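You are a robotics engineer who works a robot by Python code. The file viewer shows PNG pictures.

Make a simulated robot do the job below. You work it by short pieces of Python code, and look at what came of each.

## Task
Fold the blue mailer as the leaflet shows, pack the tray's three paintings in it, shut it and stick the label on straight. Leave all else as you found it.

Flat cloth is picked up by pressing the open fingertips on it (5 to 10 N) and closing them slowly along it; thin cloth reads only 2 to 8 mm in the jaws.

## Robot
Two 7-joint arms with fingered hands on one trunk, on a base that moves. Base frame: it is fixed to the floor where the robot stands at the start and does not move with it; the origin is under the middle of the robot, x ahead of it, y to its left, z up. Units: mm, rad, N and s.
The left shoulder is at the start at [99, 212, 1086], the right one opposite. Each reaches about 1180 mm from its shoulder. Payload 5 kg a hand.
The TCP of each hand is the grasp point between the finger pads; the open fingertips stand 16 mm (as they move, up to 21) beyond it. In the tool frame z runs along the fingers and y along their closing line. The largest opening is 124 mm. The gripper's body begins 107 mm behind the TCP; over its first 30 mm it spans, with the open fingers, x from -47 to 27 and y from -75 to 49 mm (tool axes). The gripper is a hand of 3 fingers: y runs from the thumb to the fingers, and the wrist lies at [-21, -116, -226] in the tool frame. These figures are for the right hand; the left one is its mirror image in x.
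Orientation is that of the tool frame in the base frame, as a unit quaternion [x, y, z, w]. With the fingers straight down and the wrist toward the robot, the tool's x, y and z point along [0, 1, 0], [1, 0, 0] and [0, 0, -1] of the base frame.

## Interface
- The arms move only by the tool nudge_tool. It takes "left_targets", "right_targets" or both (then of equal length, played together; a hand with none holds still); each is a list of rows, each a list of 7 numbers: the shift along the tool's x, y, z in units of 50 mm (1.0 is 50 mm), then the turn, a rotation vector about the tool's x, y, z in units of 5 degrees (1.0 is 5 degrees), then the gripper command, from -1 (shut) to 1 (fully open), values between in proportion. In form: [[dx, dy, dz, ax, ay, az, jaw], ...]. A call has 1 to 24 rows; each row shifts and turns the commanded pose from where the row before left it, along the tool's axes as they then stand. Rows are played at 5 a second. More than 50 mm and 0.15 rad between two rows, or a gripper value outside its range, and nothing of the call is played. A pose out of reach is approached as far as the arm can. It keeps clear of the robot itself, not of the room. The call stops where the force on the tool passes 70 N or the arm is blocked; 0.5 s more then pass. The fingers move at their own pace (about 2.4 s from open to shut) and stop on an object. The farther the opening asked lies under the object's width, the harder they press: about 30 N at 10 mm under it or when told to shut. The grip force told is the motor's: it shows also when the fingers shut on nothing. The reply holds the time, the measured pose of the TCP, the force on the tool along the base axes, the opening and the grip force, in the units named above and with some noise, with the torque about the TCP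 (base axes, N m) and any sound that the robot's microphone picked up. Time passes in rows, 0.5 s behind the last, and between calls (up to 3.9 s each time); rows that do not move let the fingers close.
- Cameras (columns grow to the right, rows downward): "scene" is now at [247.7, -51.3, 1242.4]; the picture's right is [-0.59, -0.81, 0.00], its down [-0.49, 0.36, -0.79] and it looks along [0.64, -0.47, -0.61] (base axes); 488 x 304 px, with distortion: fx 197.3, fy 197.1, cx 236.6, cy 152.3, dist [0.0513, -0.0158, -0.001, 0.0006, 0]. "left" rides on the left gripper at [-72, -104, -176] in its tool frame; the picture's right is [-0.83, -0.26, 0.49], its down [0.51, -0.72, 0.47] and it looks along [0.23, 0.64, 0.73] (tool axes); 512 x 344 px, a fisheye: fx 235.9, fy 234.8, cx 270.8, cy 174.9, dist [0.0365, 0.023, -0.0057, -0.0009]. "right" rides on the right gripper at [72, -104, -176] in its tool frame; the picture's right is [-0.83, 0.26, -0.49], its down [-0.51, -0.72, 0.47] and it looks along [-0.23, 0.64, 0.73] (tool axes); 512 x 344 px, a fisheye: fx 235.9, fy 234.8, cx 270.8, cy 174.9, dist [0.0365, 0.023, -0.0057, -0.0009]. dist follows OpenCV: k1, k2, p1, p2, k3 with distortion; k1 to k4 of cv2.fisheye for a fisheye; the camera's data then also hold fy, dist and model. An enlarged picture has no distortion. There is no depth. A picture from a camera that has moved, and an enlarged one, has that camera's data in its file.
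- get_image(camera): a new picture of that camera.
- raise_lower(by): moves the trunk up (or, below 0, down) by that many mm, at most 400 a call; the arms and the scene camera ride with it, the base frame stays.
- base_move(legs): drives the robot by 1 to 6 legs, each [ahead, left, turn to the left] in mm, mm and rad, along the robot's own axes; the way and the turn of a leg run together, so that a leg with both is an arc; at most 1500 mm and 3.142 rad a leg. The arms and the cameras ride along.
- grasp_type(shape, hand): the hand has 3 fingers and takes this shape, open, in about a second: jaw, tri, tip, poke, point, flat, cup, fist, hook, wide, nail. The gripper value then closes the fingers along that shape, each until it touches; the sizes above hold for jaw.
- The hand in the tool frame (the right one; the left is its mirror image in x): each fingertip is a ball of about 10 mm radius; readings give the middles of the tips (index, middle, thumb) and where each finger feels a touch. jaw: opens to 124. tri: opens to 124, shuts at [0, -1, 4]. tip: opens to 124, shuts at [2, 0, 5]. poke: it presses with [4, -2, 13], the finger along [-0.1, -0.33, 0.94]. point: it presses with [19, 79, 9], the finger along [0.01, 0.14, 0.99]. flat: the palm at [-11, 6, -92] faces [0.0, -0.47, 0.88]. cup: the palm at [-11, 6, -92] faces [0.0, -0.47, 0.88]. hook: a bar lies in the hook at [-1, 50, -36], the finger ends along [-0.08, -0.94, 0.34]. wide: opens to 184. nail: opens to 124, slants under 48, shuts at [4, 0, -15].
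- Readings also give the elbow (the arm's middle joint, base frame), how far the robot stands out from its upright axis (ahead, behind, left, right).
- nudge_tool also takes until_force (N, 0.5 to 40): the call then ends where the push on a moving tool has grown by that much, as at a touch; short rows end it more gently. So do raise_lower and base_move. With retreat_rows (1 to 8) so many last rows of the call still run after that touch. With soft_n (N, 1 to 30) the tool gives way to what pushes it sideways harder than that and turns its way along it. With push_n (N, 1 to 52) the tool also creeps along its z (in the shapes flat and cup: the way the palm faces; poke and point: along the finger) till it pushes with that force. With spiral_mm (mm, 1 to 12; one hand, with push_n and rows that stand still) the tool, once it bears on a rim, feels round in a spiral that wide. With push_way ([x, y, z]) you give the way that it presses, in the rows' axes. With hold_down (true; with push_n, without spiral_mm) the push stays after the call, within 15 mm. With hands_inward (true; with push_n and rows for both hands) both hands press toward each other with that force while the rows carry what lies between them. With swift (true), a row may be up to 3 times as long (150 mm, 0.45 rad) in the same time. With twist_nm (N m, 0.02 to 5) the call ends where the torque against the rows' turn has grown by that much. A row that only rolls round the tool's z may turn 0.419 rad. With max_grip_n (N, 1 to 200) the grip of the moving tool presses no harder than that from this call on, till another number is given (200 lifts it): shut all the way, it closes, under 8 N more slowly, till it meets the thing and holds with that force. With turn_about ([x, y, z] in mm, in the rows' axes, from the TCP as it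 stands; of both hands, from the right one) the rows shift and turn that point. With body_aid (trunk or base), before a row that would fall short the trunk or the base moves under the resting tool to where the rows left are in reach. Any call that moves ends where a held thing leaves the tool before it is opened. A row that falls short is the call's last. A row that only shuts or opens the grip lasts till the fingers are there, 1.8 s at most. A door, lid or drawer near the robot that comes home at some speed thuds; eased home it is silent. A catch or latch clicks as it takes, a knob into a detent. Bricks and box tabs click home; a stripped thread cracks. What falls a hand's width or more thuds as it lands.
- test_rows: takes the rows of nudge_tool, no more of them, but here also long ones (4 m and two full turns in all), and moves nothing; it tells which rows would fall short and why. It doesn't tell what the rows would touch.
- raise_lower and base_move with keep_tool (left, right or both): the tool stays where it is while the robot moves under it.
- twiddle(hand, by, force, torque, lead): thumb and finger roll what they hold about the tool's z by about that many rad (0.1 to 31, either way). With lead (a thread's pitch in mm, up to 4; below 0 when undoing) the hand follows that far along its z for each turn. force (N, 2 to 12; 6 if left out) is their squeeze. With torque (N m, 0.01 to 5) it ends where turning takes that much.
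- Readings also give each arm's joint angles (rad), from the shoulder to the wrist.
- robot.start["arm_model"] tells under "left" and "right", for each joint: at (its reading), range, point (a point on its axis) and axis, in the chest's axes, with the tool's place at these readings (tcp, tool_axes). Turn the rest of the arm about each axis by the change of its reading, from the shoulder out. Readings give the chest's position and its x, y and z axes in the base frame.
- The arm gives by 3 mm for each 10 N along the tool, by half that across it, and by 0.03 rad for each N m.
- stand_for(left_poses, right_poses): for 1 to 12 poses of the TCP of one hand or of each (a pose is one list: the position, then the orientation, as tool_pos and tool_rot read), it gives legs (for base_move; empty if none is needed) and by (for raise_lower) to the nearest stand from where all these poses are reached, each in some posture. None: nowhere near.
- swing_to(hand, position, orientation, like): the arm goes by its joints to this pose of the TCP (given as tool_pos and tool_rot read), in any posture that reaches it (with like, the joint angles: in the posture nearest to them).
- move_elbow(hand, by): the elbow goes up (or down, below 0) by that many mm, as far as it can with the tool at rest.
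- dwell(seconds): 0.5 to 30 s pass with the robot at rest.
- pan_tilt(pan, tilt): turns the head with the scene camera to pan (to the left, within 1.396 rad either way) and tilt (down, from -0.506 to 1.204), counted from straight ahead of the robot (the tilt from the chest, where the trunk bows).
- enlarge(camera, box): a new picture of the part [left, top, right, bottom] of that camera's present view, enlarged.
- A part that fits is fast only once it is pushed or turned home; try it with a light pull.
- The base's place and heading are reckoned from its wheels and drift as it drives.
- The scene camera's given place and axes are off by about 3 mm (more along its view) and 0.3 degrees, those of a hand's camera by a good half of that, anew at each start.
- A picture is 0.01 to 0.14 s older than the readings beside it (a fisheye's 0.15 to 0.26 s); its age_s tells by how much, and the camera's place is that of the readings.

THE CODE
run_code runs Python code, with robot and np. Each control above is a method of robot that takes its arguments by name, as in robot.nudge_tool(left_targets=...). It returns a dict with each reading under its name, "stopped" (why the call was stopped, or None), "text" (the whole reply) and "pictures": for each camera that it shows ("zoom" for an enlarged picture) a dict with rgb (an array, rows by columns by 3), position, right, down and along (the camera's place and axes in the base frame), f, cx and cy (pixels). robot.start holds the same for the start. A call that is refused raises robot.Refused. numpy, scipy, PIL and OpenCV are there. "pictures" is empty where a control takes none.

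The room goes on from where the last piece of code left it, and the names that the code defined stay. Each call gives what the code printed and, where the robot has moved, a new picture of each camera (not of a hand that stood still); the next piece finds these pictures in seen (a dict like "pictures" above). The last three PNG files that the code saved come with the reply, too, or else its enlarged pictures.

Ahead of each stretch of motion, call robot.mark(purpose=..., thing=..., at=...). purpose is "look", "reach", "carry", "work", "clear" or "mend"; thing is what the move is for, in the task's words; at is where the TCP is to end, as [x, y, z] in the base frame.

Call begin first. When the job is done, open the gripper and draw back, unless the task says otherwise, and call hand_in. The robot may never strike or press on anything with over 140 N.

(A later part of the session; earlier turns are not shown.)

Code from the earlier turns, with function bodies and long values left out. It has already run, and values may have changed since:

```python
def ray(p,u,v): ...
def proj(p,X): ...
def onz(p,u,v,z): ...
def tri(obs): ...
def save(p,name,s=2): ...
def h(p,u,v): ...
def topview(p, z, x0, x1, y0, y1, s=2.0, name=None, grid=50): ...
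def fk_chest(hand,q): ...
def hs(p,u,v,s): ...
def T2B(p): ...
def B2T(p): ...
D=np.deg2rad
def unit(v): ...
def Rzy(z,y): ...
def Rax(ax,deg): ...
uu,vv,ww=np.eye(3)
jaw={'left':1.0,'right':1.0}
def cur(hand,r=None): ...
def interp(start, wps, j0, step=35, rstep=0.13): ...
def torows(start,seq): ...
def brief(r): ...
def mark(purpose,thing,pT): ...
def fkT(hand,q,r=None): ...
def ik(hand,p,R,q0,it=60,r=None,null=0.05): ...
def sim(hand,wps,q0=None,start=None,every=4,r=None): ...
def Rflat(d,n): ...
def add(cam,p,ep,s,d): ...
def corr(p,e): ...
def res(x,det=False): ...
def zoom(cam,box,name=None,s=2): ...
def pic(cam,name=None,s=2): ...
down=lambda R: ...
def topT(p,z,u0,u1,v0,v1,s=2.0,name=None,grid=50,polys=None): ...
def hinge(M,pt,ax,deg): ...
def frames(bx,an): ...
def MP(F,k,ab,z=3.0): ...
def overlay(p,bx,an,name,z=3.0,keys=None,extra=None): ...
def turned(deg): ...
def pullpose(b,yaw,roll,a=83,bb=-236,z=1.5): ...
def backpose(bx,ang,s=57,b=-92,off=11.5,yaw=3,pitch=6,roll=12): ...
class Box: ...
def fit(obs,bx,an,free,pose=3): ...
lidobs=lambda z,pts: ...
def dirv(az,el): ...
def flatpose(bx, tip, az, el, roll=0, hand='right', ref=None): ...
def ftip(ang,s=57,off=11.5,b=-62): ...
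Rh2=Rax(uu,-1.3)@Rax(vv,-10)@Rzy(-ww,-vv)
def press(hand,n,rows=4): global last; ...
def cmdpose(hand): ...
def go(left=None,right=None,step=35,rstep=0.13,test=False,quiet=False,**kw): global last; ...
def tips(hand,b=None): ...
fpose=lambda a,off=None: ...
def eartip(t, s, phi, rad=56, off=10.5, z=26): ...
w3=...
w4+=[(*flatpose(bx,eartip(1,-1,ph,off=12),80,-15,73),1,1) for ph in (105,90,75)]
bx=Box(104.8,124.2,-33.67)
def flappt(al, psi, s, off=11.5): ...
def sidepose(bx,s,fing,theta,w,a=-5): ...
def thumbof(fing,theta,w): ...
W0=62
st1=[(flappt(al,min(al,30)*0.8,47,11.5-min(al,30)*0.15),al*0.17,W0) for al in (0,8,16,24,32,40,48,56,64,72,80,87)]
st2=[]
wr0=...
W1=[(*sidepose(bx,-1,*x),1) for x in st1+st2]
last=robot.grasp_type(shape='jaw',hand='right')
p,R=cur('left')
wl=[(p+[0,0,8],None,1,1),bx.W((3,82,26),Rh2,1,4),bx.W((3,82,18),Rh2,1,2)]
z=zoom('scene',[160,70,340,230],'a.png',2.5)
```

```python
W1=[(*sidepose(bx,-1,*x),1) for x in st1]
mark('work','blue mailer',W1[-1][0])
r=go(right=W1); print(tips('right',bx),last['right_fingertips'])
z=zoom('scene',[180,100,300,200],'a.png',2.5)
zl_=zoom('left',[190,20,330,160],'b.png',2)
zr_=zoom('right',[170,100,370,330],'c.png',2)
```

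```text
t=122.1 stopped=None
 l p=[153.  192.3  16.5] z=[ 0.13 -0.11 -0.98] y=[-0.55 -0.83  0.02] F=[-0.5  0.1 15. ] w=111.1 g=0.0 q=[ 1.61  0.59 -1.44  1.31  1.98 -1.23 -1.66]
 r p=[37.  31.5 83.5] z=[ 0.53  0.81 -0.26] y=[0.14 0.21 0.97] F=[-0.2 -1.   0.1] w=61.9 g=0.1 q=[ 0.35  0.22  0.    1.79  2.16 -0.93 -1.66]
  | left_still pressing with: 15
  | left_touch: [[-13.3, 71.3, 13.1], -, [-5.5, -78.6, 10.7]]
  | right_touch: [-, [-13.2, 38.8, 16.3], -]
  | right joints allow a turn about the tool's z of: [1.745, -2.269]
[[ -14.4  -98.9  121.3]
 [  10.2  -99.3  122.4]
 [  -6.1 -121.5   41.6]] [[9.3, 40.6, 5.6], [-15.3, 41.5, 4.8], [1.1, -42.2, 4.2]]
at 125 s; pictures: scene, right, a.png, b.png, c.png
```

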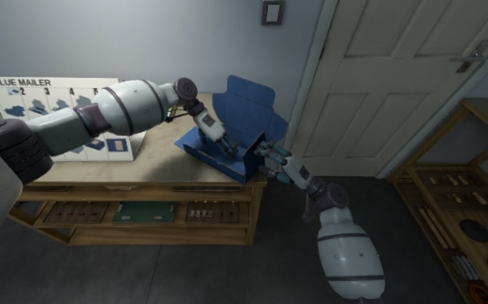

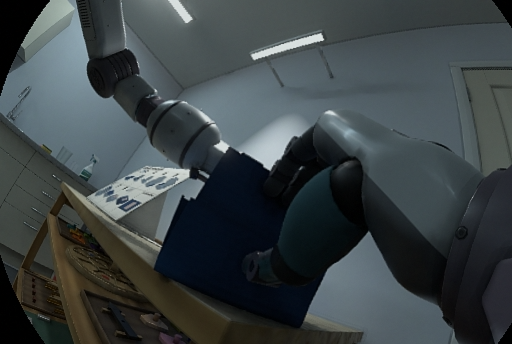

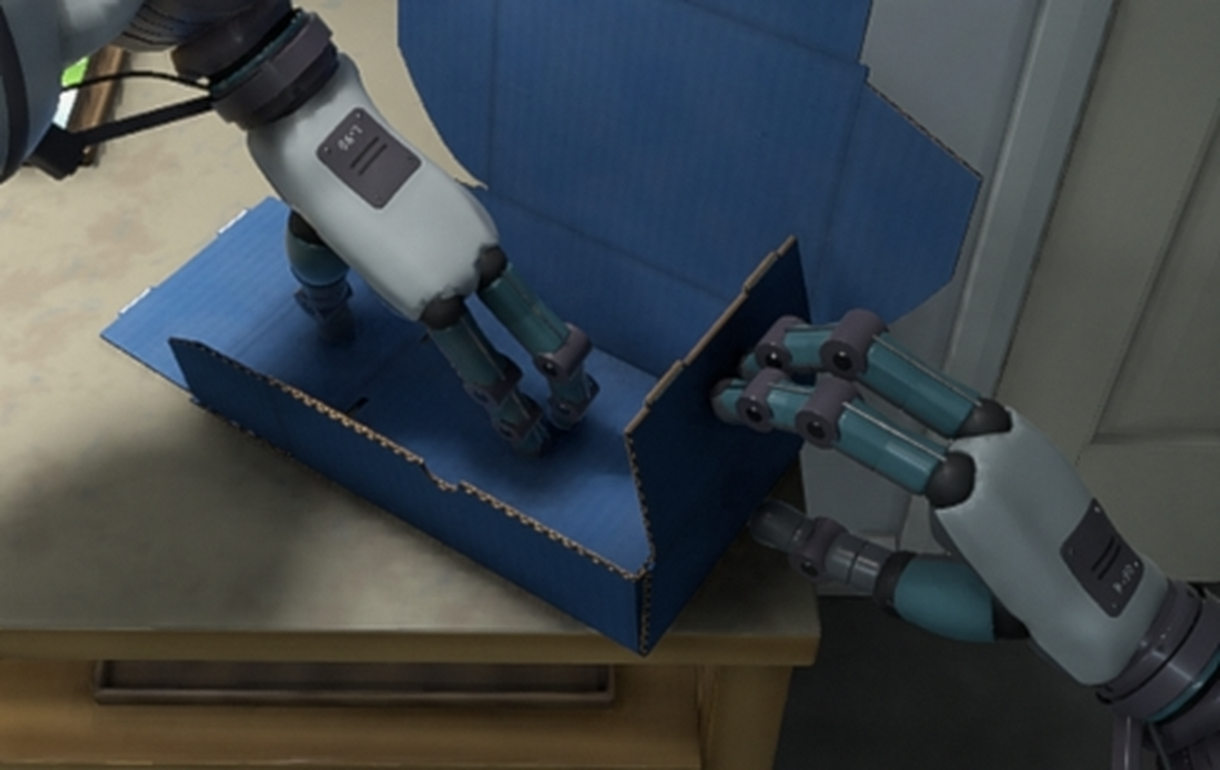

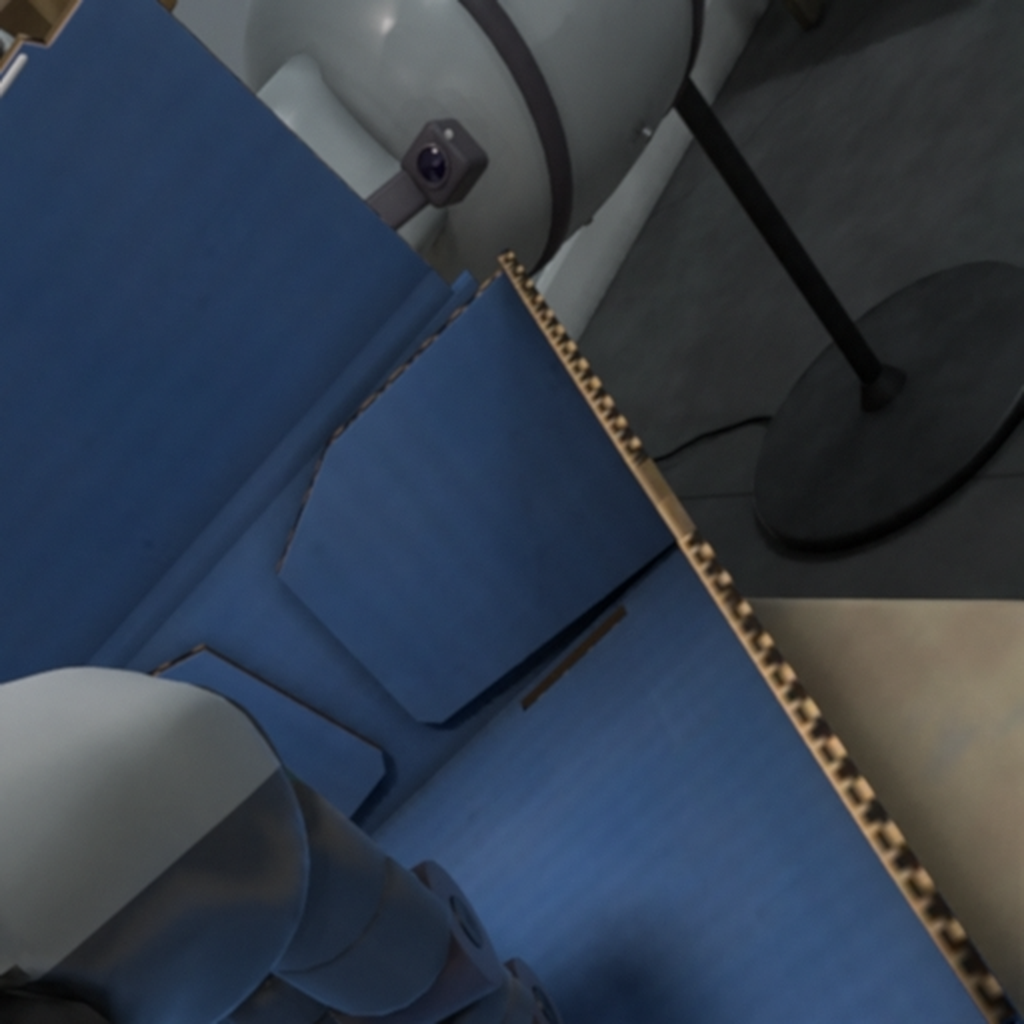

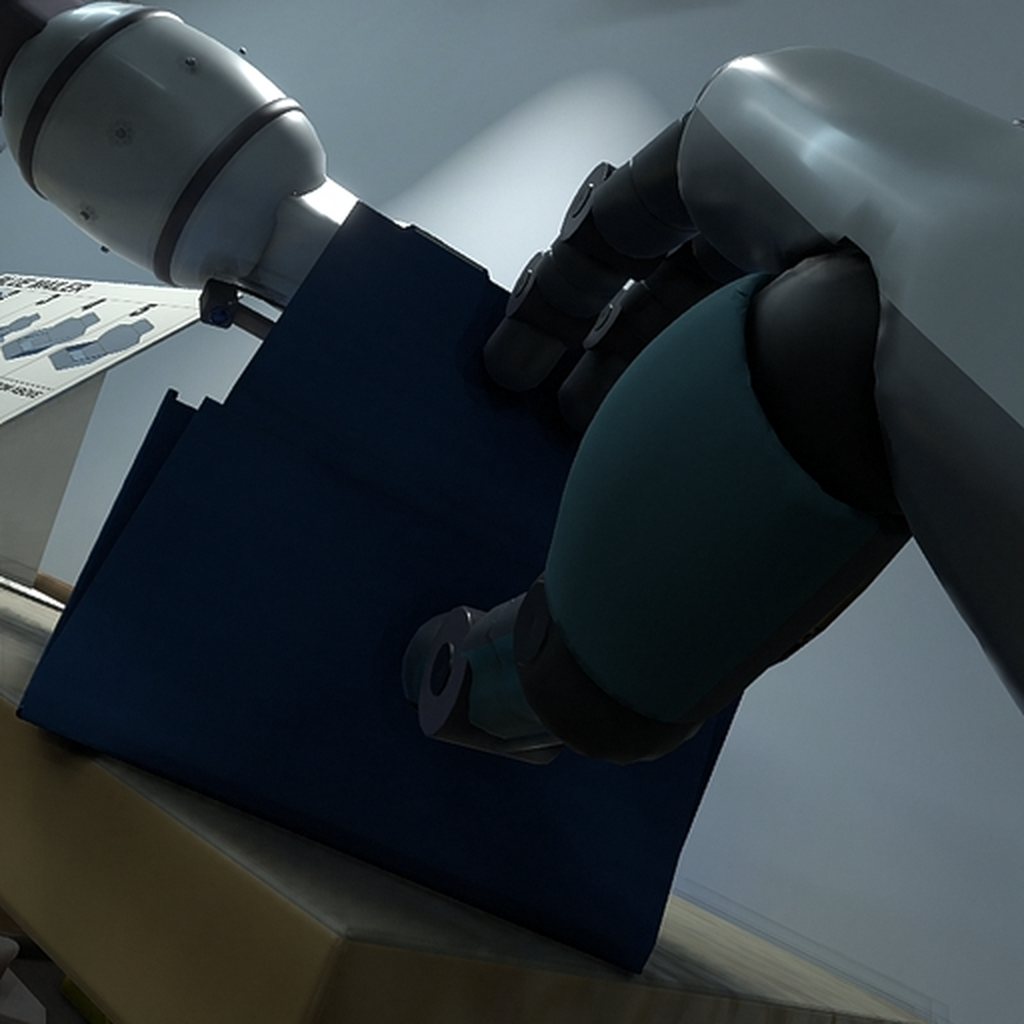

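```python
W2=[(*sidepose(bx,-1,*x),2) for x in st2]
mark('work','blue mailer',W2[-1][0])
r=go(right=W2); print(tips('right',bx),last['right_fingertips'])
z=zoom('scene',[180,100,300,200],'a.png',2.5)
zl_=zoom('left',[190,20,330,160],'b.png',2)
zr_=zoom('right',[170,100,370,330],'c.png',2)
```

```text
t=128.1 stopped=None
 l p=[153.8 192.3  16.8] z=[ 0.14 -0.11 -0.98] y=[-0.56 -0.83  0.01] F=[ 2.3  1.3 14.6] w=111.6 g=0.0 q=[ 1.61  0.59 -1.44  1.32  1.97 -1.23 -1.66]
 r p=[49.1 49.1 56.3] z=[ 0.34  0.5  -0.79] y=[0.44 0.66 0.61] F=[0.4 0.4 2.9] w=61.9 g=0.1 q=[ 0.56  0.64 -0.39  1.99  1.34 -0.67 -0.68]
  | left_still pressing with: 15
  | left_touch: [[-9.8, 67.7, 13.0], -, [-5.5, -77.7, 11.9]]
  | right_touch: [[8.6, 33.7, 11.0], [-18.1, 36.0, 14.2], -]
  | right joints allow a turn about the tool's z of: [2.618, -4.538]
[[ -14.   -57.7   76.4]
 [  11.   -58.2   76.5]
 [  -5.8 -124.4   27.4]] [[9.3, 40.6, 5.6], [-15.7, 40.3, 5.4], [1.1, -42.2, 4.2]]
at 131 s; pictures: scene, right, a.png, b.png, c.png
```

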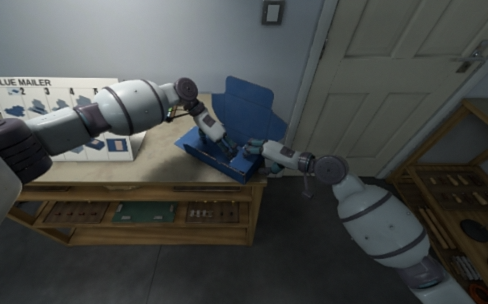

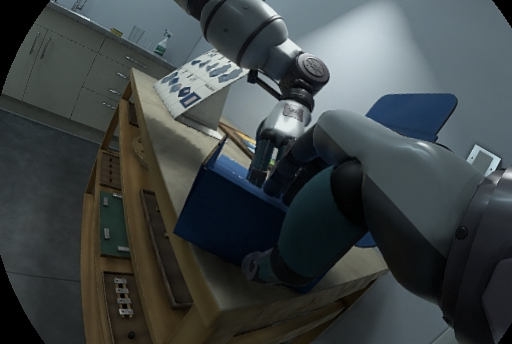

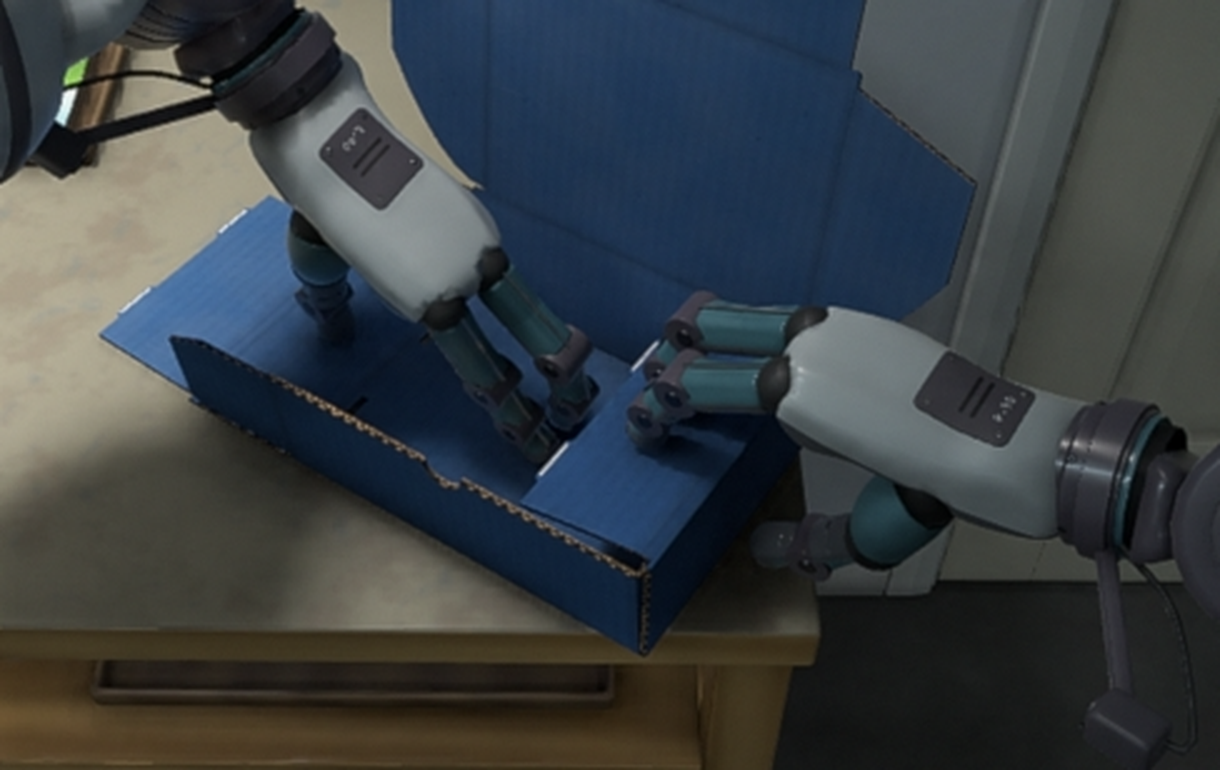

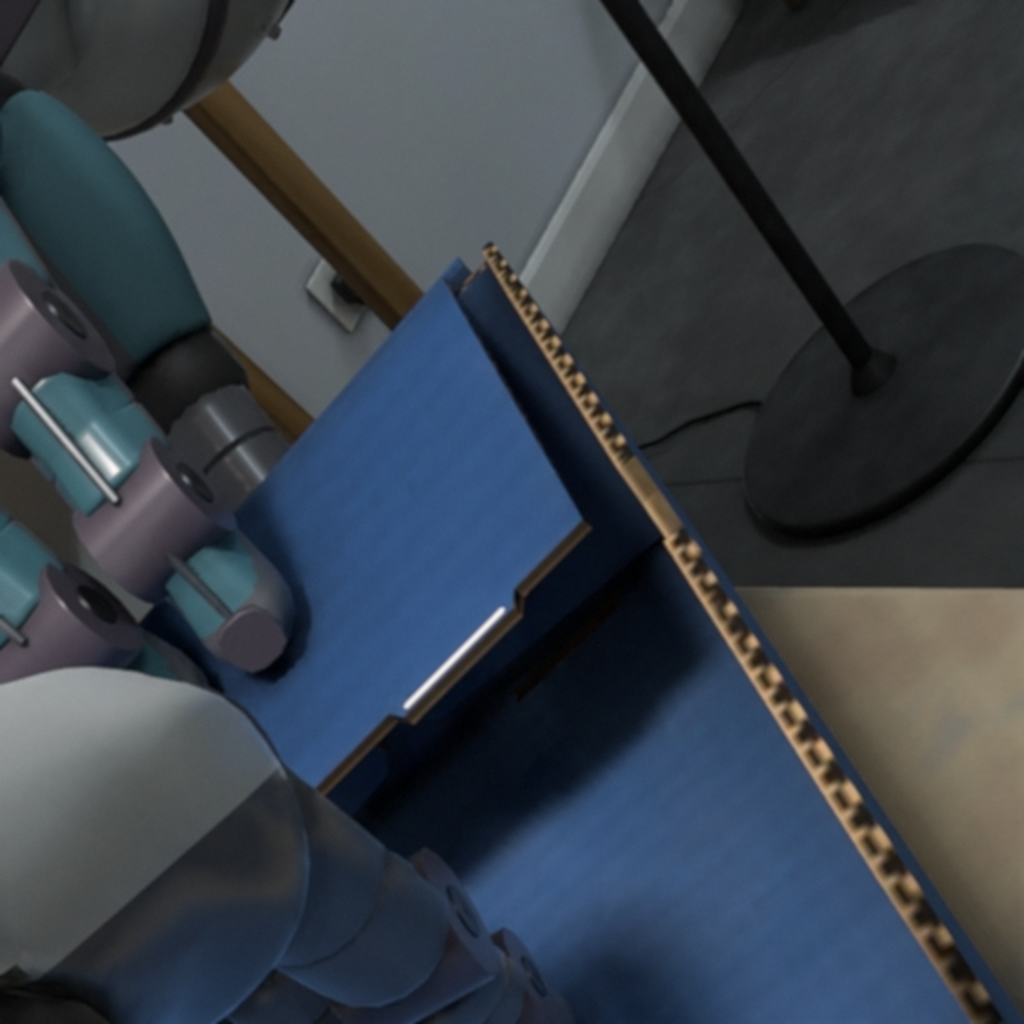

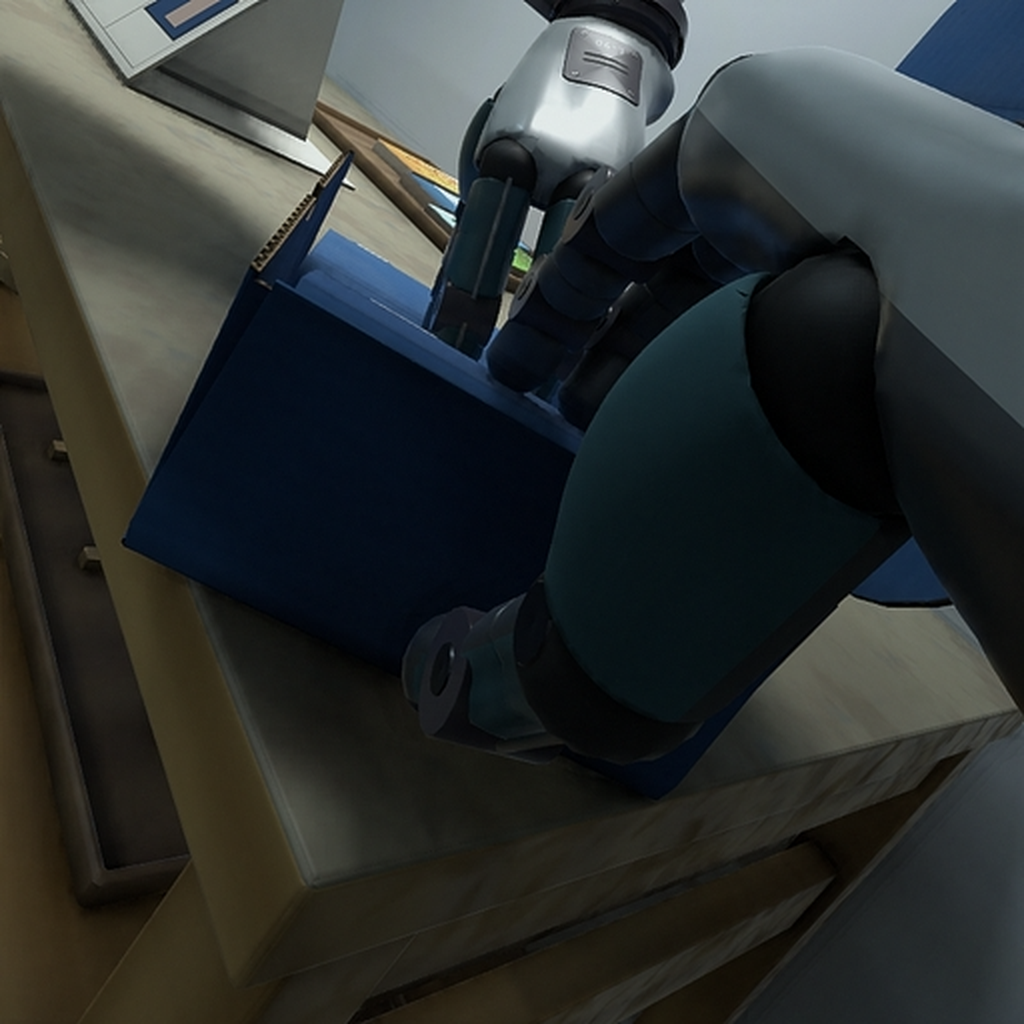

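```python
def pinchpt(psi,s=45,off=9,ty=121,tz=27):
    f=flappt(90,psi,s,off); d=np.array([ty-f[0],f[1]-tz]); return f,float(np.degrees(np.arctan2(d[0],d[1]))),float(np.linalg.norm(d)-20)
st3=[pinchpt(p_) for p_ in (108,117,126,135,144,153,162)]
for x in st3: print(np.round(x[0]),round(x[1]),round(x[2]))
W3=[(*sidepose(bx,-1,*x),1) for x in st3]; W3+= [W3[-1]]
mark('work','blue mailer',W3[-1][0])
r=go(right=W3,max_grip_n=15,rstep=0.148); print(tips('right',bx),last['right_fingertips'])
z=zoom('scene',[180,100,300,200],'a.png',2.5)
zl_=zoom('left',[190,20,330,160],'b.png',2)
```

```text
[59. 70.] 56 56
[60. 62.] 60 51
[62. 55.] 65 45
[65. 48.] 69 40
[70. 42.] 73 34
[75. 37.] 78 27
[81. 32.] 82 21
t=133.2 stopped=None
 l p=[154.  191.1  15.5] z=[ 0.13 -0.11 -0.98] y=[-0.56 -0.83  0.02] F=[-1.5 -3.7 16.3] w=110.4 g=0.1 q=[ 1.61  0.59 -1.44  1.31  1.98 -1.23 -1.66]
 r p=[46.2 45.1 33.1] z=[ 0.07  0.11 -0.99] y=[0.55 0.83 0.13] F=[6.  7.7 3.2] w=33.0 g=13.7 q=[ 0.83  0.63 -0.57  1.99  0.98 -1.17 -0.23]
  | left_still pressing with: 15
  | left_touch: [[-12.2, 70.7, 13.3], -, [-7.5, -79.5, 10.7]]
  | right_touch: [[8.2, 20.0, 5.9], [-15.5, 20.6, 6.2], -]
  | right joints allow a turn about the tool's z of: [2.443, -3.316]
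[[ -12.9  -70.6   31.8]
 [  10.4  -70.2   31.7]
 [  -5.6 -115.    29. ]] [[7.9, 27.3, 5.0], [-15.4, 27.7, 5.2], [0.7, -17.0, 1.8]]
at 135 s; pictures: scene, right, a.png, b.png
```

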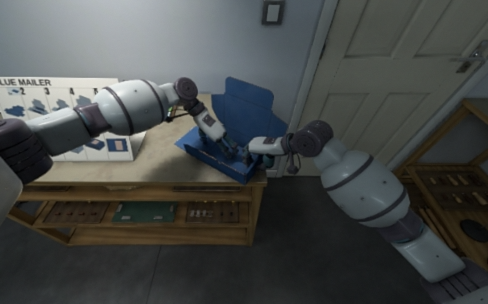

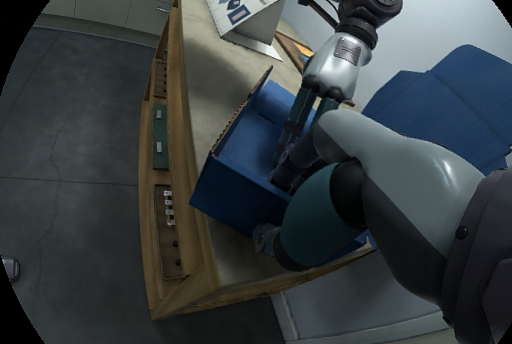

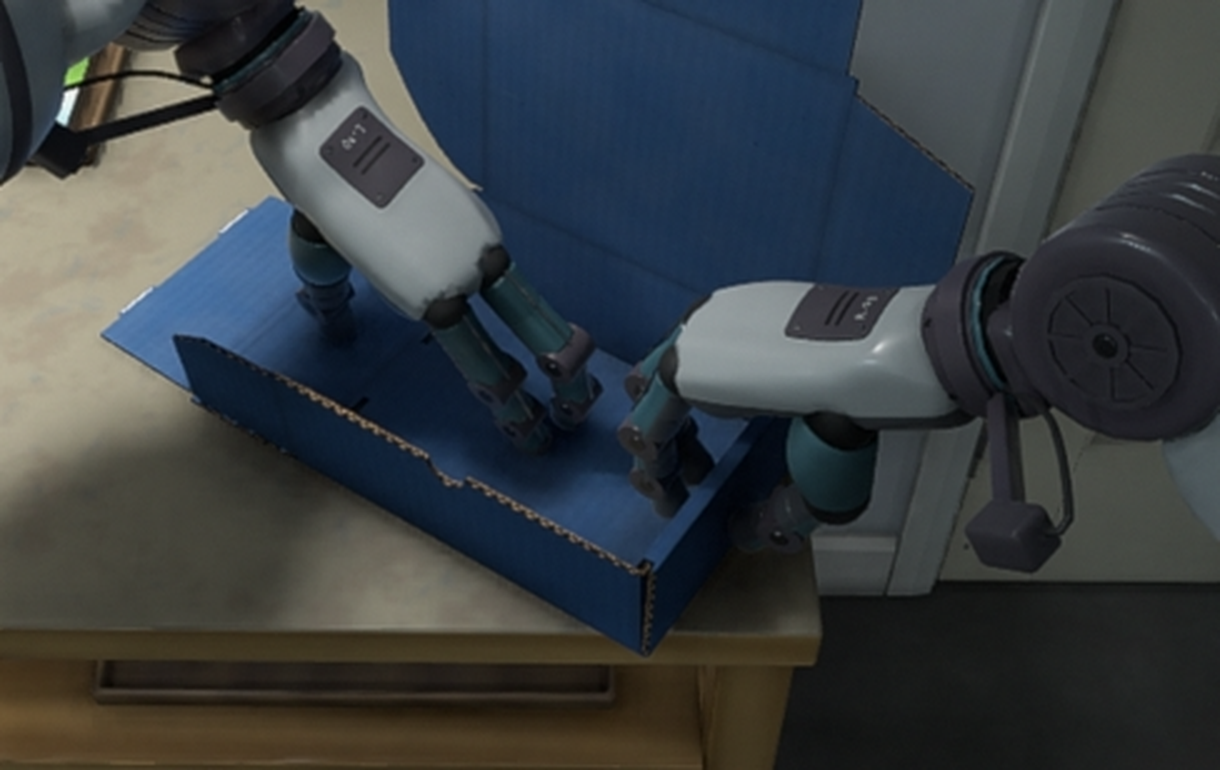

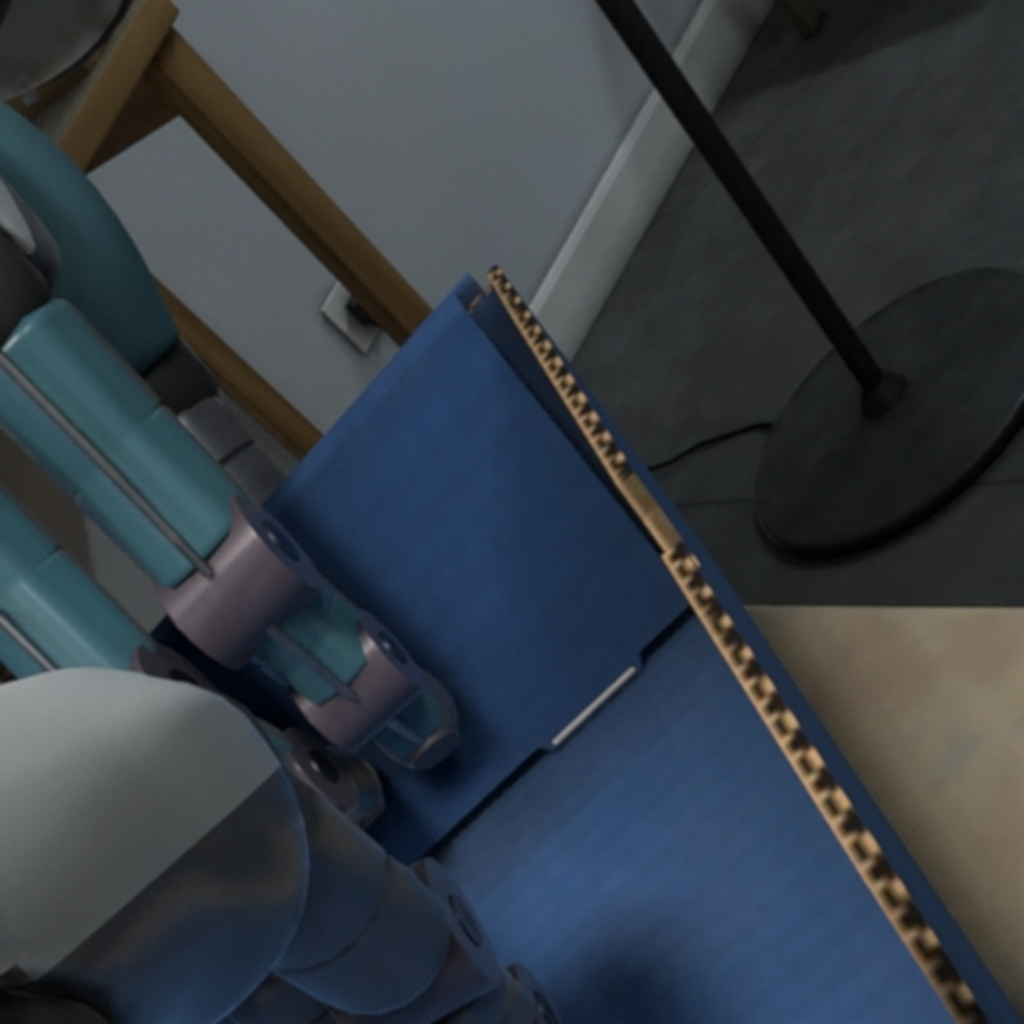

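```python
zr_=zoom('right',[180,110,330,280],'c.png',2)
obs=[(z,(101,336),'Li',(-71,255)),(z,(275,197),'Li',(71,255)),(z,(173,337),'eFL',(-130,177),0),(z,(640,574),'F',(-146.6,-105.5),0),(z,(429,461),'F',(-146.6,11),0),(z,(465,485),'F',(-146.6,-11),0),(z,(647,655),'R',(-77,-109),0),(z,(654,566),'R',(-77,-179),0),
(zl_,(492,268),'F',(-146.6,-105.5),1.5),(zl_,(622,474),'F',(-146.6,-11),1.5),(zl_,(672,553),'F',(-146.6,11),1.5),(zl_,(469,276),'R',(-77,-179),1.5),(zl_,(594,706),'Ri',(-40.6,-257.5),0)]
b_,a_=fit(obs,bx,dict(F=88,R=90,Rr=75,Ri=75,B=85,eFR=90,eBR=90),['F','R','Rr','Ri'])
overlay(zl_,b_,a_,'b.png',z=1.5,keys=['base','F','R','Rr','Ri'],extra=[b_.P((-40.6+k,-101.8,3)) for k in (-16,16)]); print(tips('right',b_))
overlay(z,b_,a_,'a.png',z=0,keys=['base','F','R','Rr','Ri','Li'])
```

```text
box 106.9 129.7 -33.76 [] {'F': 86.2, 'R': 90.8, 'Rr': 67.2, 'Ri': 92.0} res [ 2.  1. -1.  0.  0.  4.  3.  8. -0.  3.  2.  0.  6.  9.  3. 10.  1.  2.  6.  9.  0.  0.  5.  7.  0.  0.]
[[ -11.5  -76.4   31.8]
 [  11.8  -75.9   31.7]
 [  -4.1 -120.7   29. ]]
at 137 s; pictures: c.png, b.png, a.png
```

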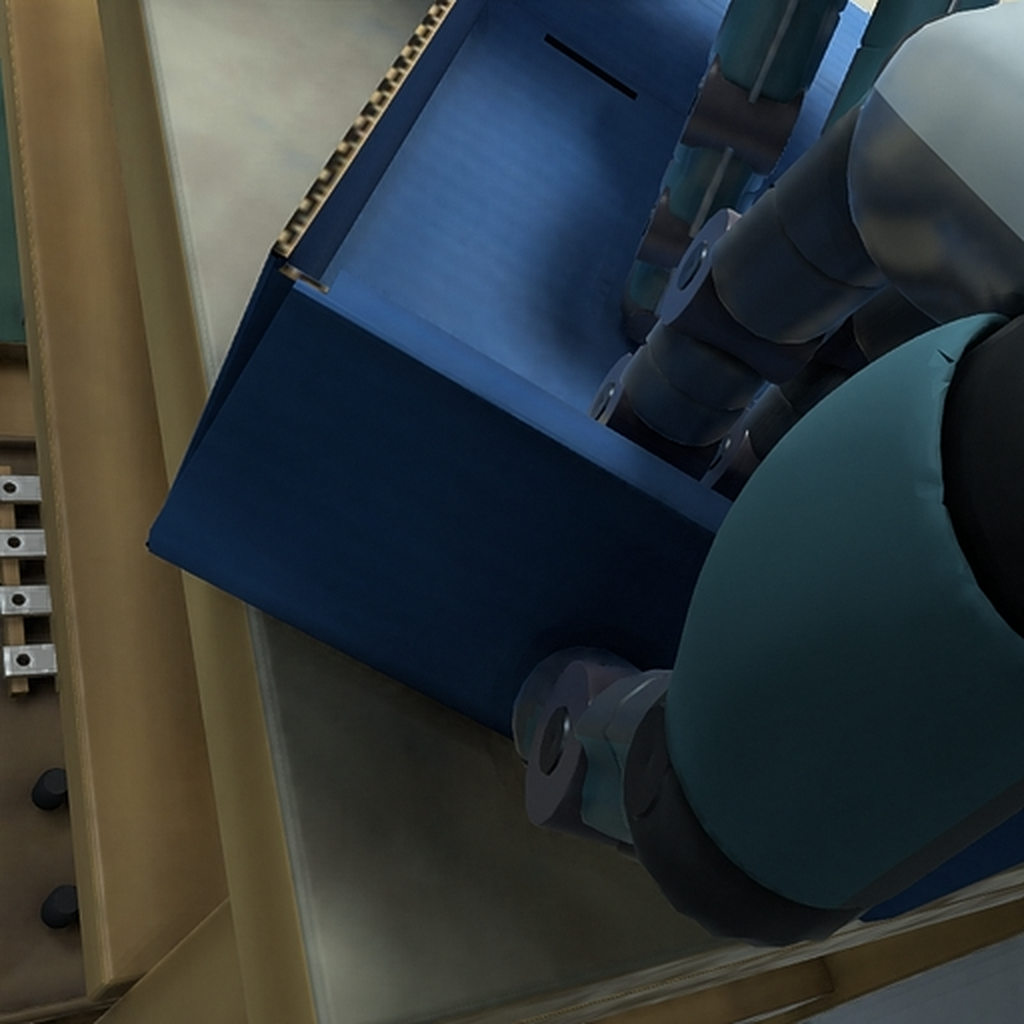

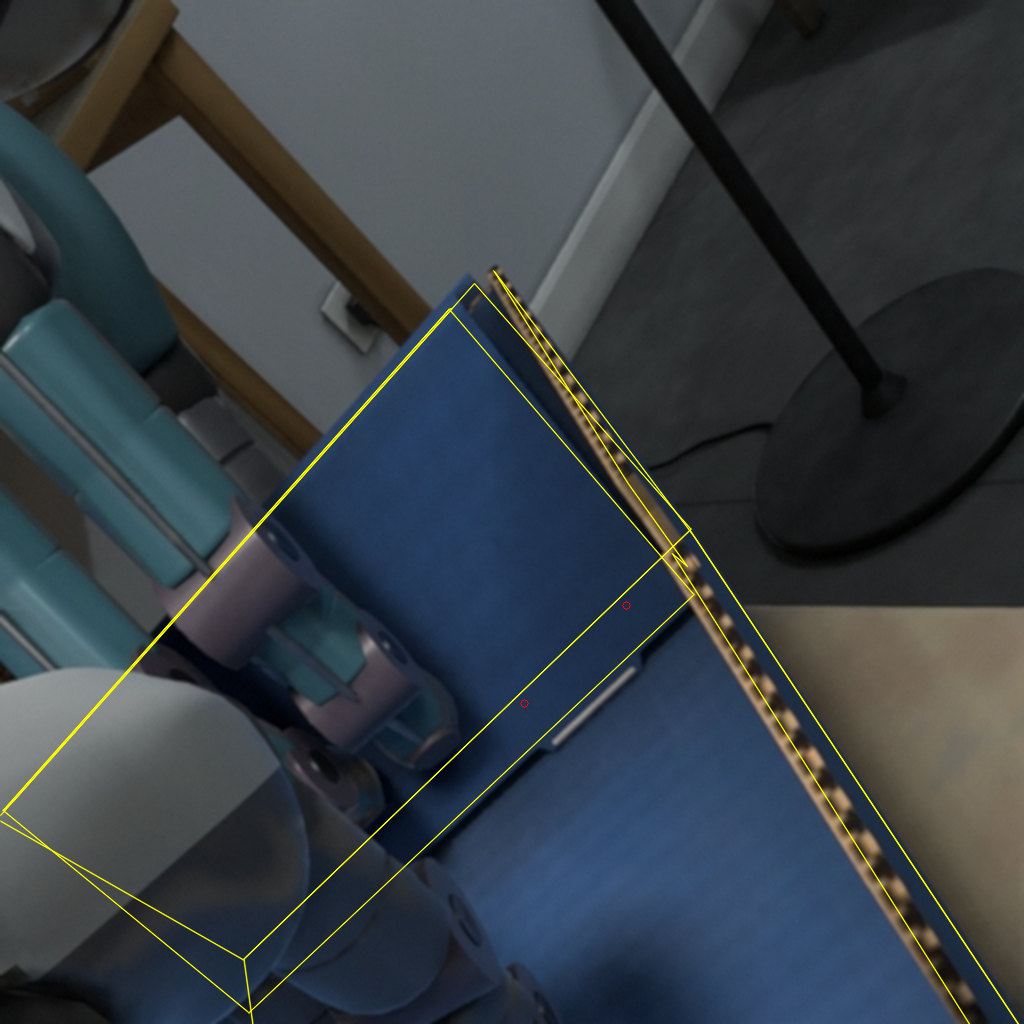

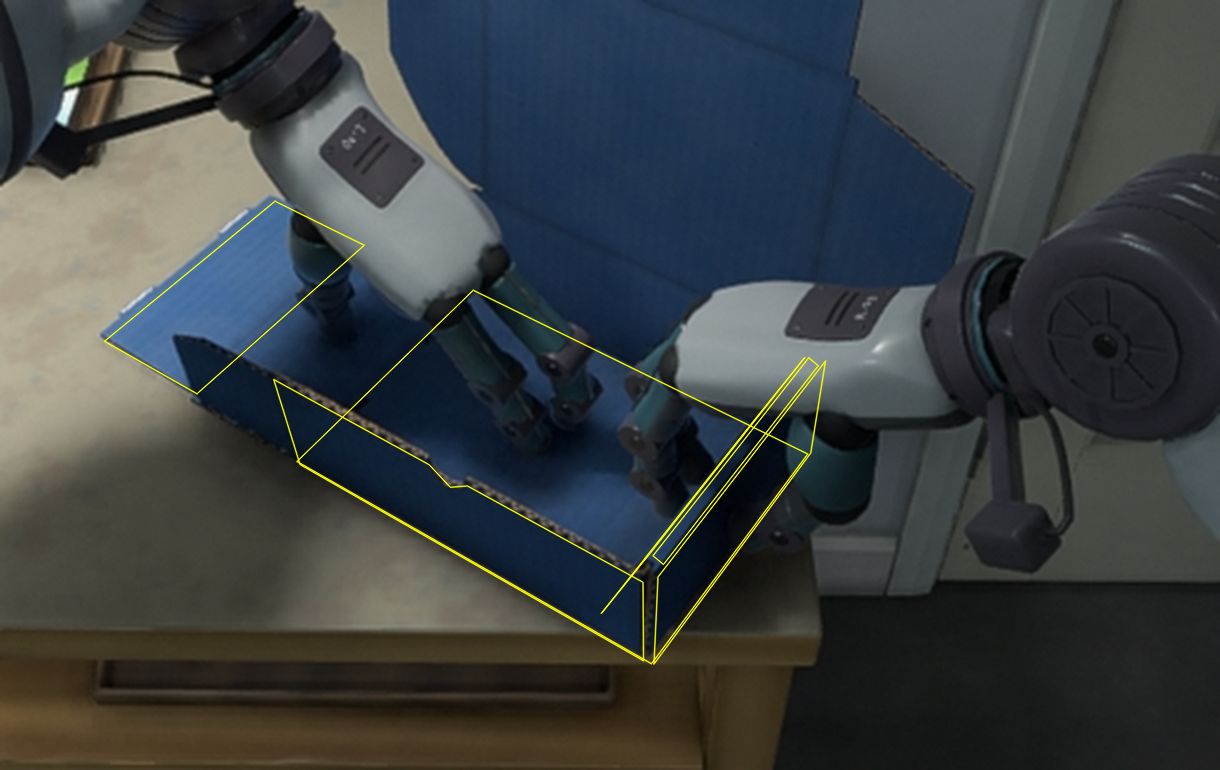

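```python
bx=Box(106.9,129.7,-33.76)
W4=[(*sidepose(bx,-1,(83,31),85,17),1),(*sidepose(bx,-1,(87,30),88,12),1)]
p_,R_,_=sidepose(bx,-1,(90.3,30),90,10)
W4+=[(p_,R_,-1+2/62,1),(p_,R_,-1+2/62,3)]
mark('work','blue mailer',p_)
r=go(right=W4,max_grip_n=28); print(tips('right',bx),last['right_fingertips'])
z=zoom('scene',[180,100,300,200],'a.png',2.5)
zl_=zoom('left',[190,20,330,160],'b.png',2)
```

```text
t=138.7 stopped=None
 l p=[153.4 190.4  17.9] z=[ 0.13 -0.11 -0.99] y=[-0.56 -0.83  0.02] F=[-1.2 -1.7 15.2] w=109.5 g=0.1 q=[ 1.61  0.59 -1.44  1.31  1.98 -1.23 -1.66]
 r p=[45.2 43.1 36.1] z=[ 0.  0. -1.] y=[0.56 0.83 0.  ] F=[5.8 3.5 0.7] w=22.9 g=28.1 q=[ 0.91  0.6  -0.63  1.97  0.94 -1.31 -0.17]
  | left_mean force: [-0.75, -2.68, 15.6]
  | left_still pressing with: 15
  | left_touch: [[-13.8, 70.3, 14.1], -, [-6.6, -77.0, 11.8]]
  | right_mean force: [5.51, 5.25, 0.85]
  | right_touch: [[9.3, 14.5, 5.2], [-15.2, 14.2, 6.0], [0.8, -4.6, 1.2]]
  | right joints allow a turn about the tool's z of: [2.443, -3.316]
[[ -11.8  -85.3   32.7]
 [  12.1  -86.1   32.3]
 [  -4.7 -118.9   35.5]] [[8.7, 20.9, 3.4], [-15.2, 20.2, 3.9], [1.5, -12.7, 0.6]]
at 140 s; pictures: scene, right, a.png, b.png
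```

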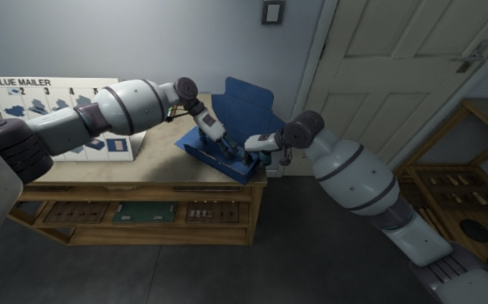

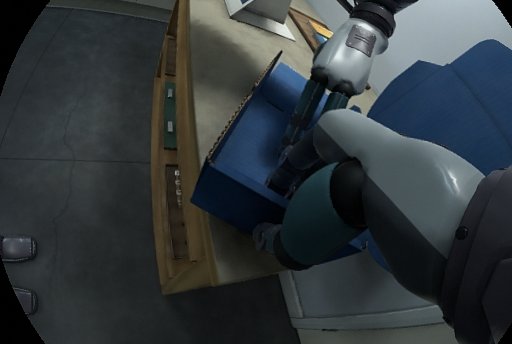

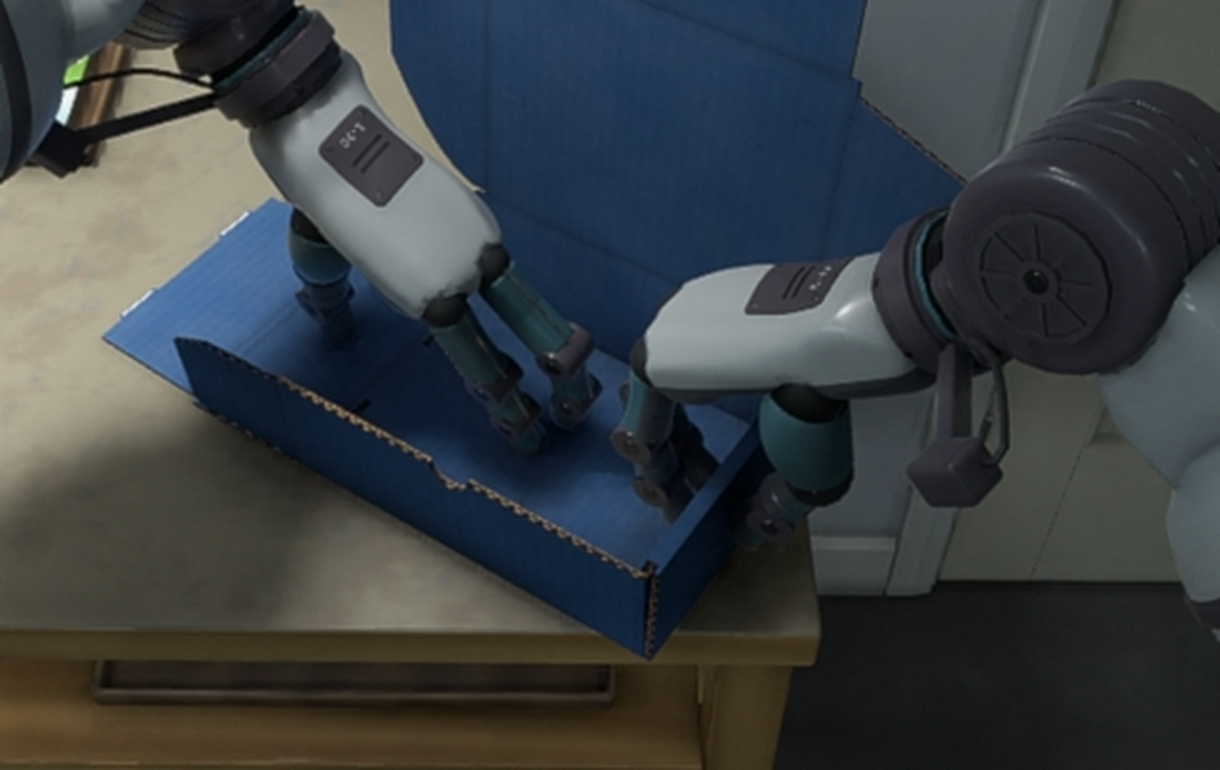

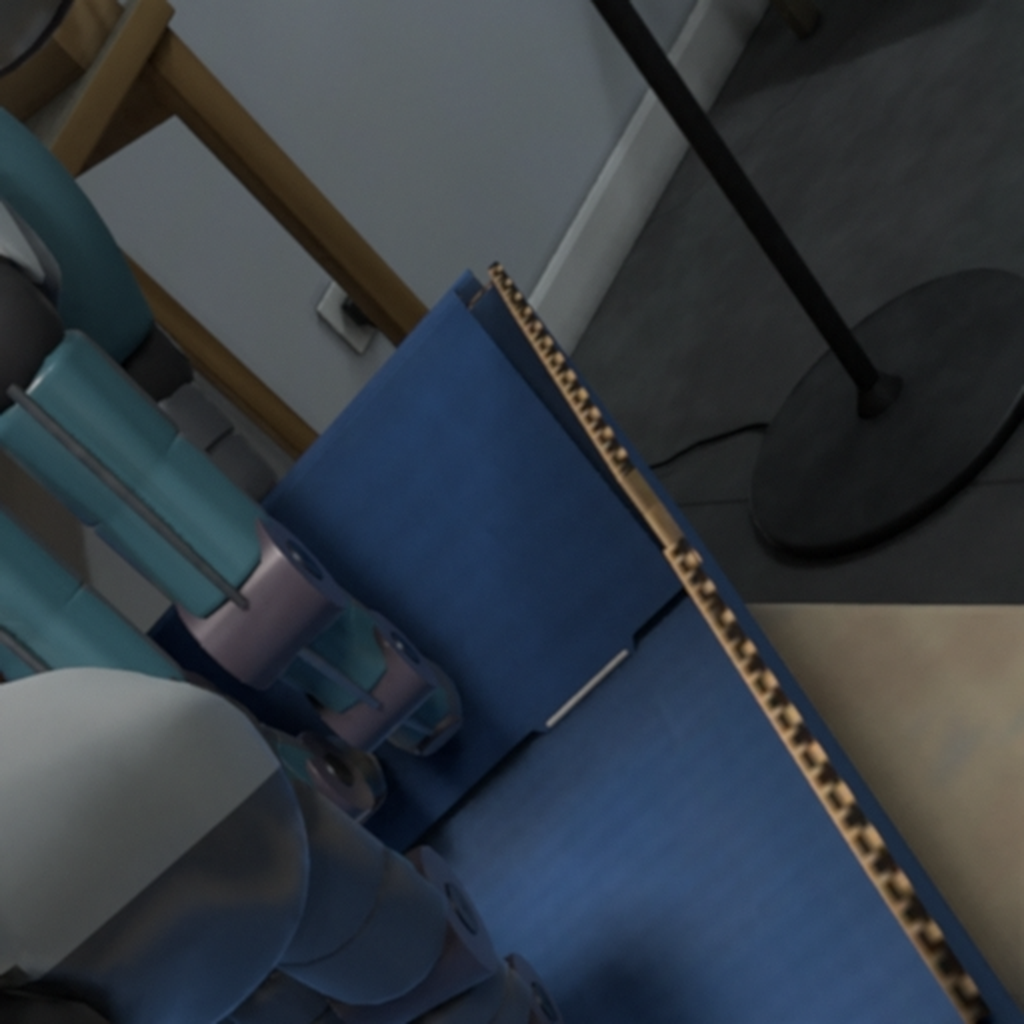

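```python
def pinchpose(bx,s,y,zc,theta,a=-5):
    o=np.array([0,s,0.]); zt=-o*np.cos(D(theta))-ww*np.sin(D(theta)); yt=ww*np.cos(D(theta))-o*np.sin(D(theta))
    R=Rzy(zt,yt); return bx.W(np.array([a,s*y,zc])-R@np.array([0,0,3.]),R)
W5=[(*pinchpose(bx,-1,107,33,t),-1,1) for t in (90,86,82,78,74,74,74)]
mark('work','blue mailer',W5[-1][0])
r=go(right=W5,max_grip_n=40); print(tips('right',bx),last['right_fingertips'])
zl_=zoom('left',[190,20,330,160],'b.png',2)
```

```text
t=142.4 stopped=None
 l p=[152.3 190.   17.8] z=[ 0.13 -0.12 -0.99] y=[-0.56 -0.83  0.03] F=[-2.5 -0.5 15.6] w=109.6 g=0.0 q=[ 1.61  0.58 -1.44  1.31  1.98 -1.24 -1.67]
 r p=[41.8 41.1 34.3] z=[ 0.14  0.23 -0.96] y=[0.54 0.8  0.27] F=[-0.  -4.4 -0.2] w=14.3 g=30.2 q=[ 0.74  0.65 -0.52  2.01  1.03 -1.02 -0.3 ]
  | left_mean force: [-1.5, 0.25, 15.16]
  | left_still pressing with: 15
  | left_touch: [[-13.1, 68.7, 13.9], -, [-8.4, -77.6, 10.7]]
  | right_mean force: [0.69, -4.45, -0.79]
  | right_touch: [[8.3, 9.8, 2.5], [-14.5, 9.5, 1.7], [1.1, -0.1, 2.0]]
  | right joints allow a turn about the tool's z of: [2.443, -3.316]
[[ -12.8  -94.2   34.5]
 [  11.   -92.4   35.9]
 [  -6.  -117.1   32.8]] [[7.9, 15.1, 4.1], [-15.9, 17.3, 3.0], [1.1, -7.4, -0.5]]
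at 143 s; pictures: scene, right, b.png
```

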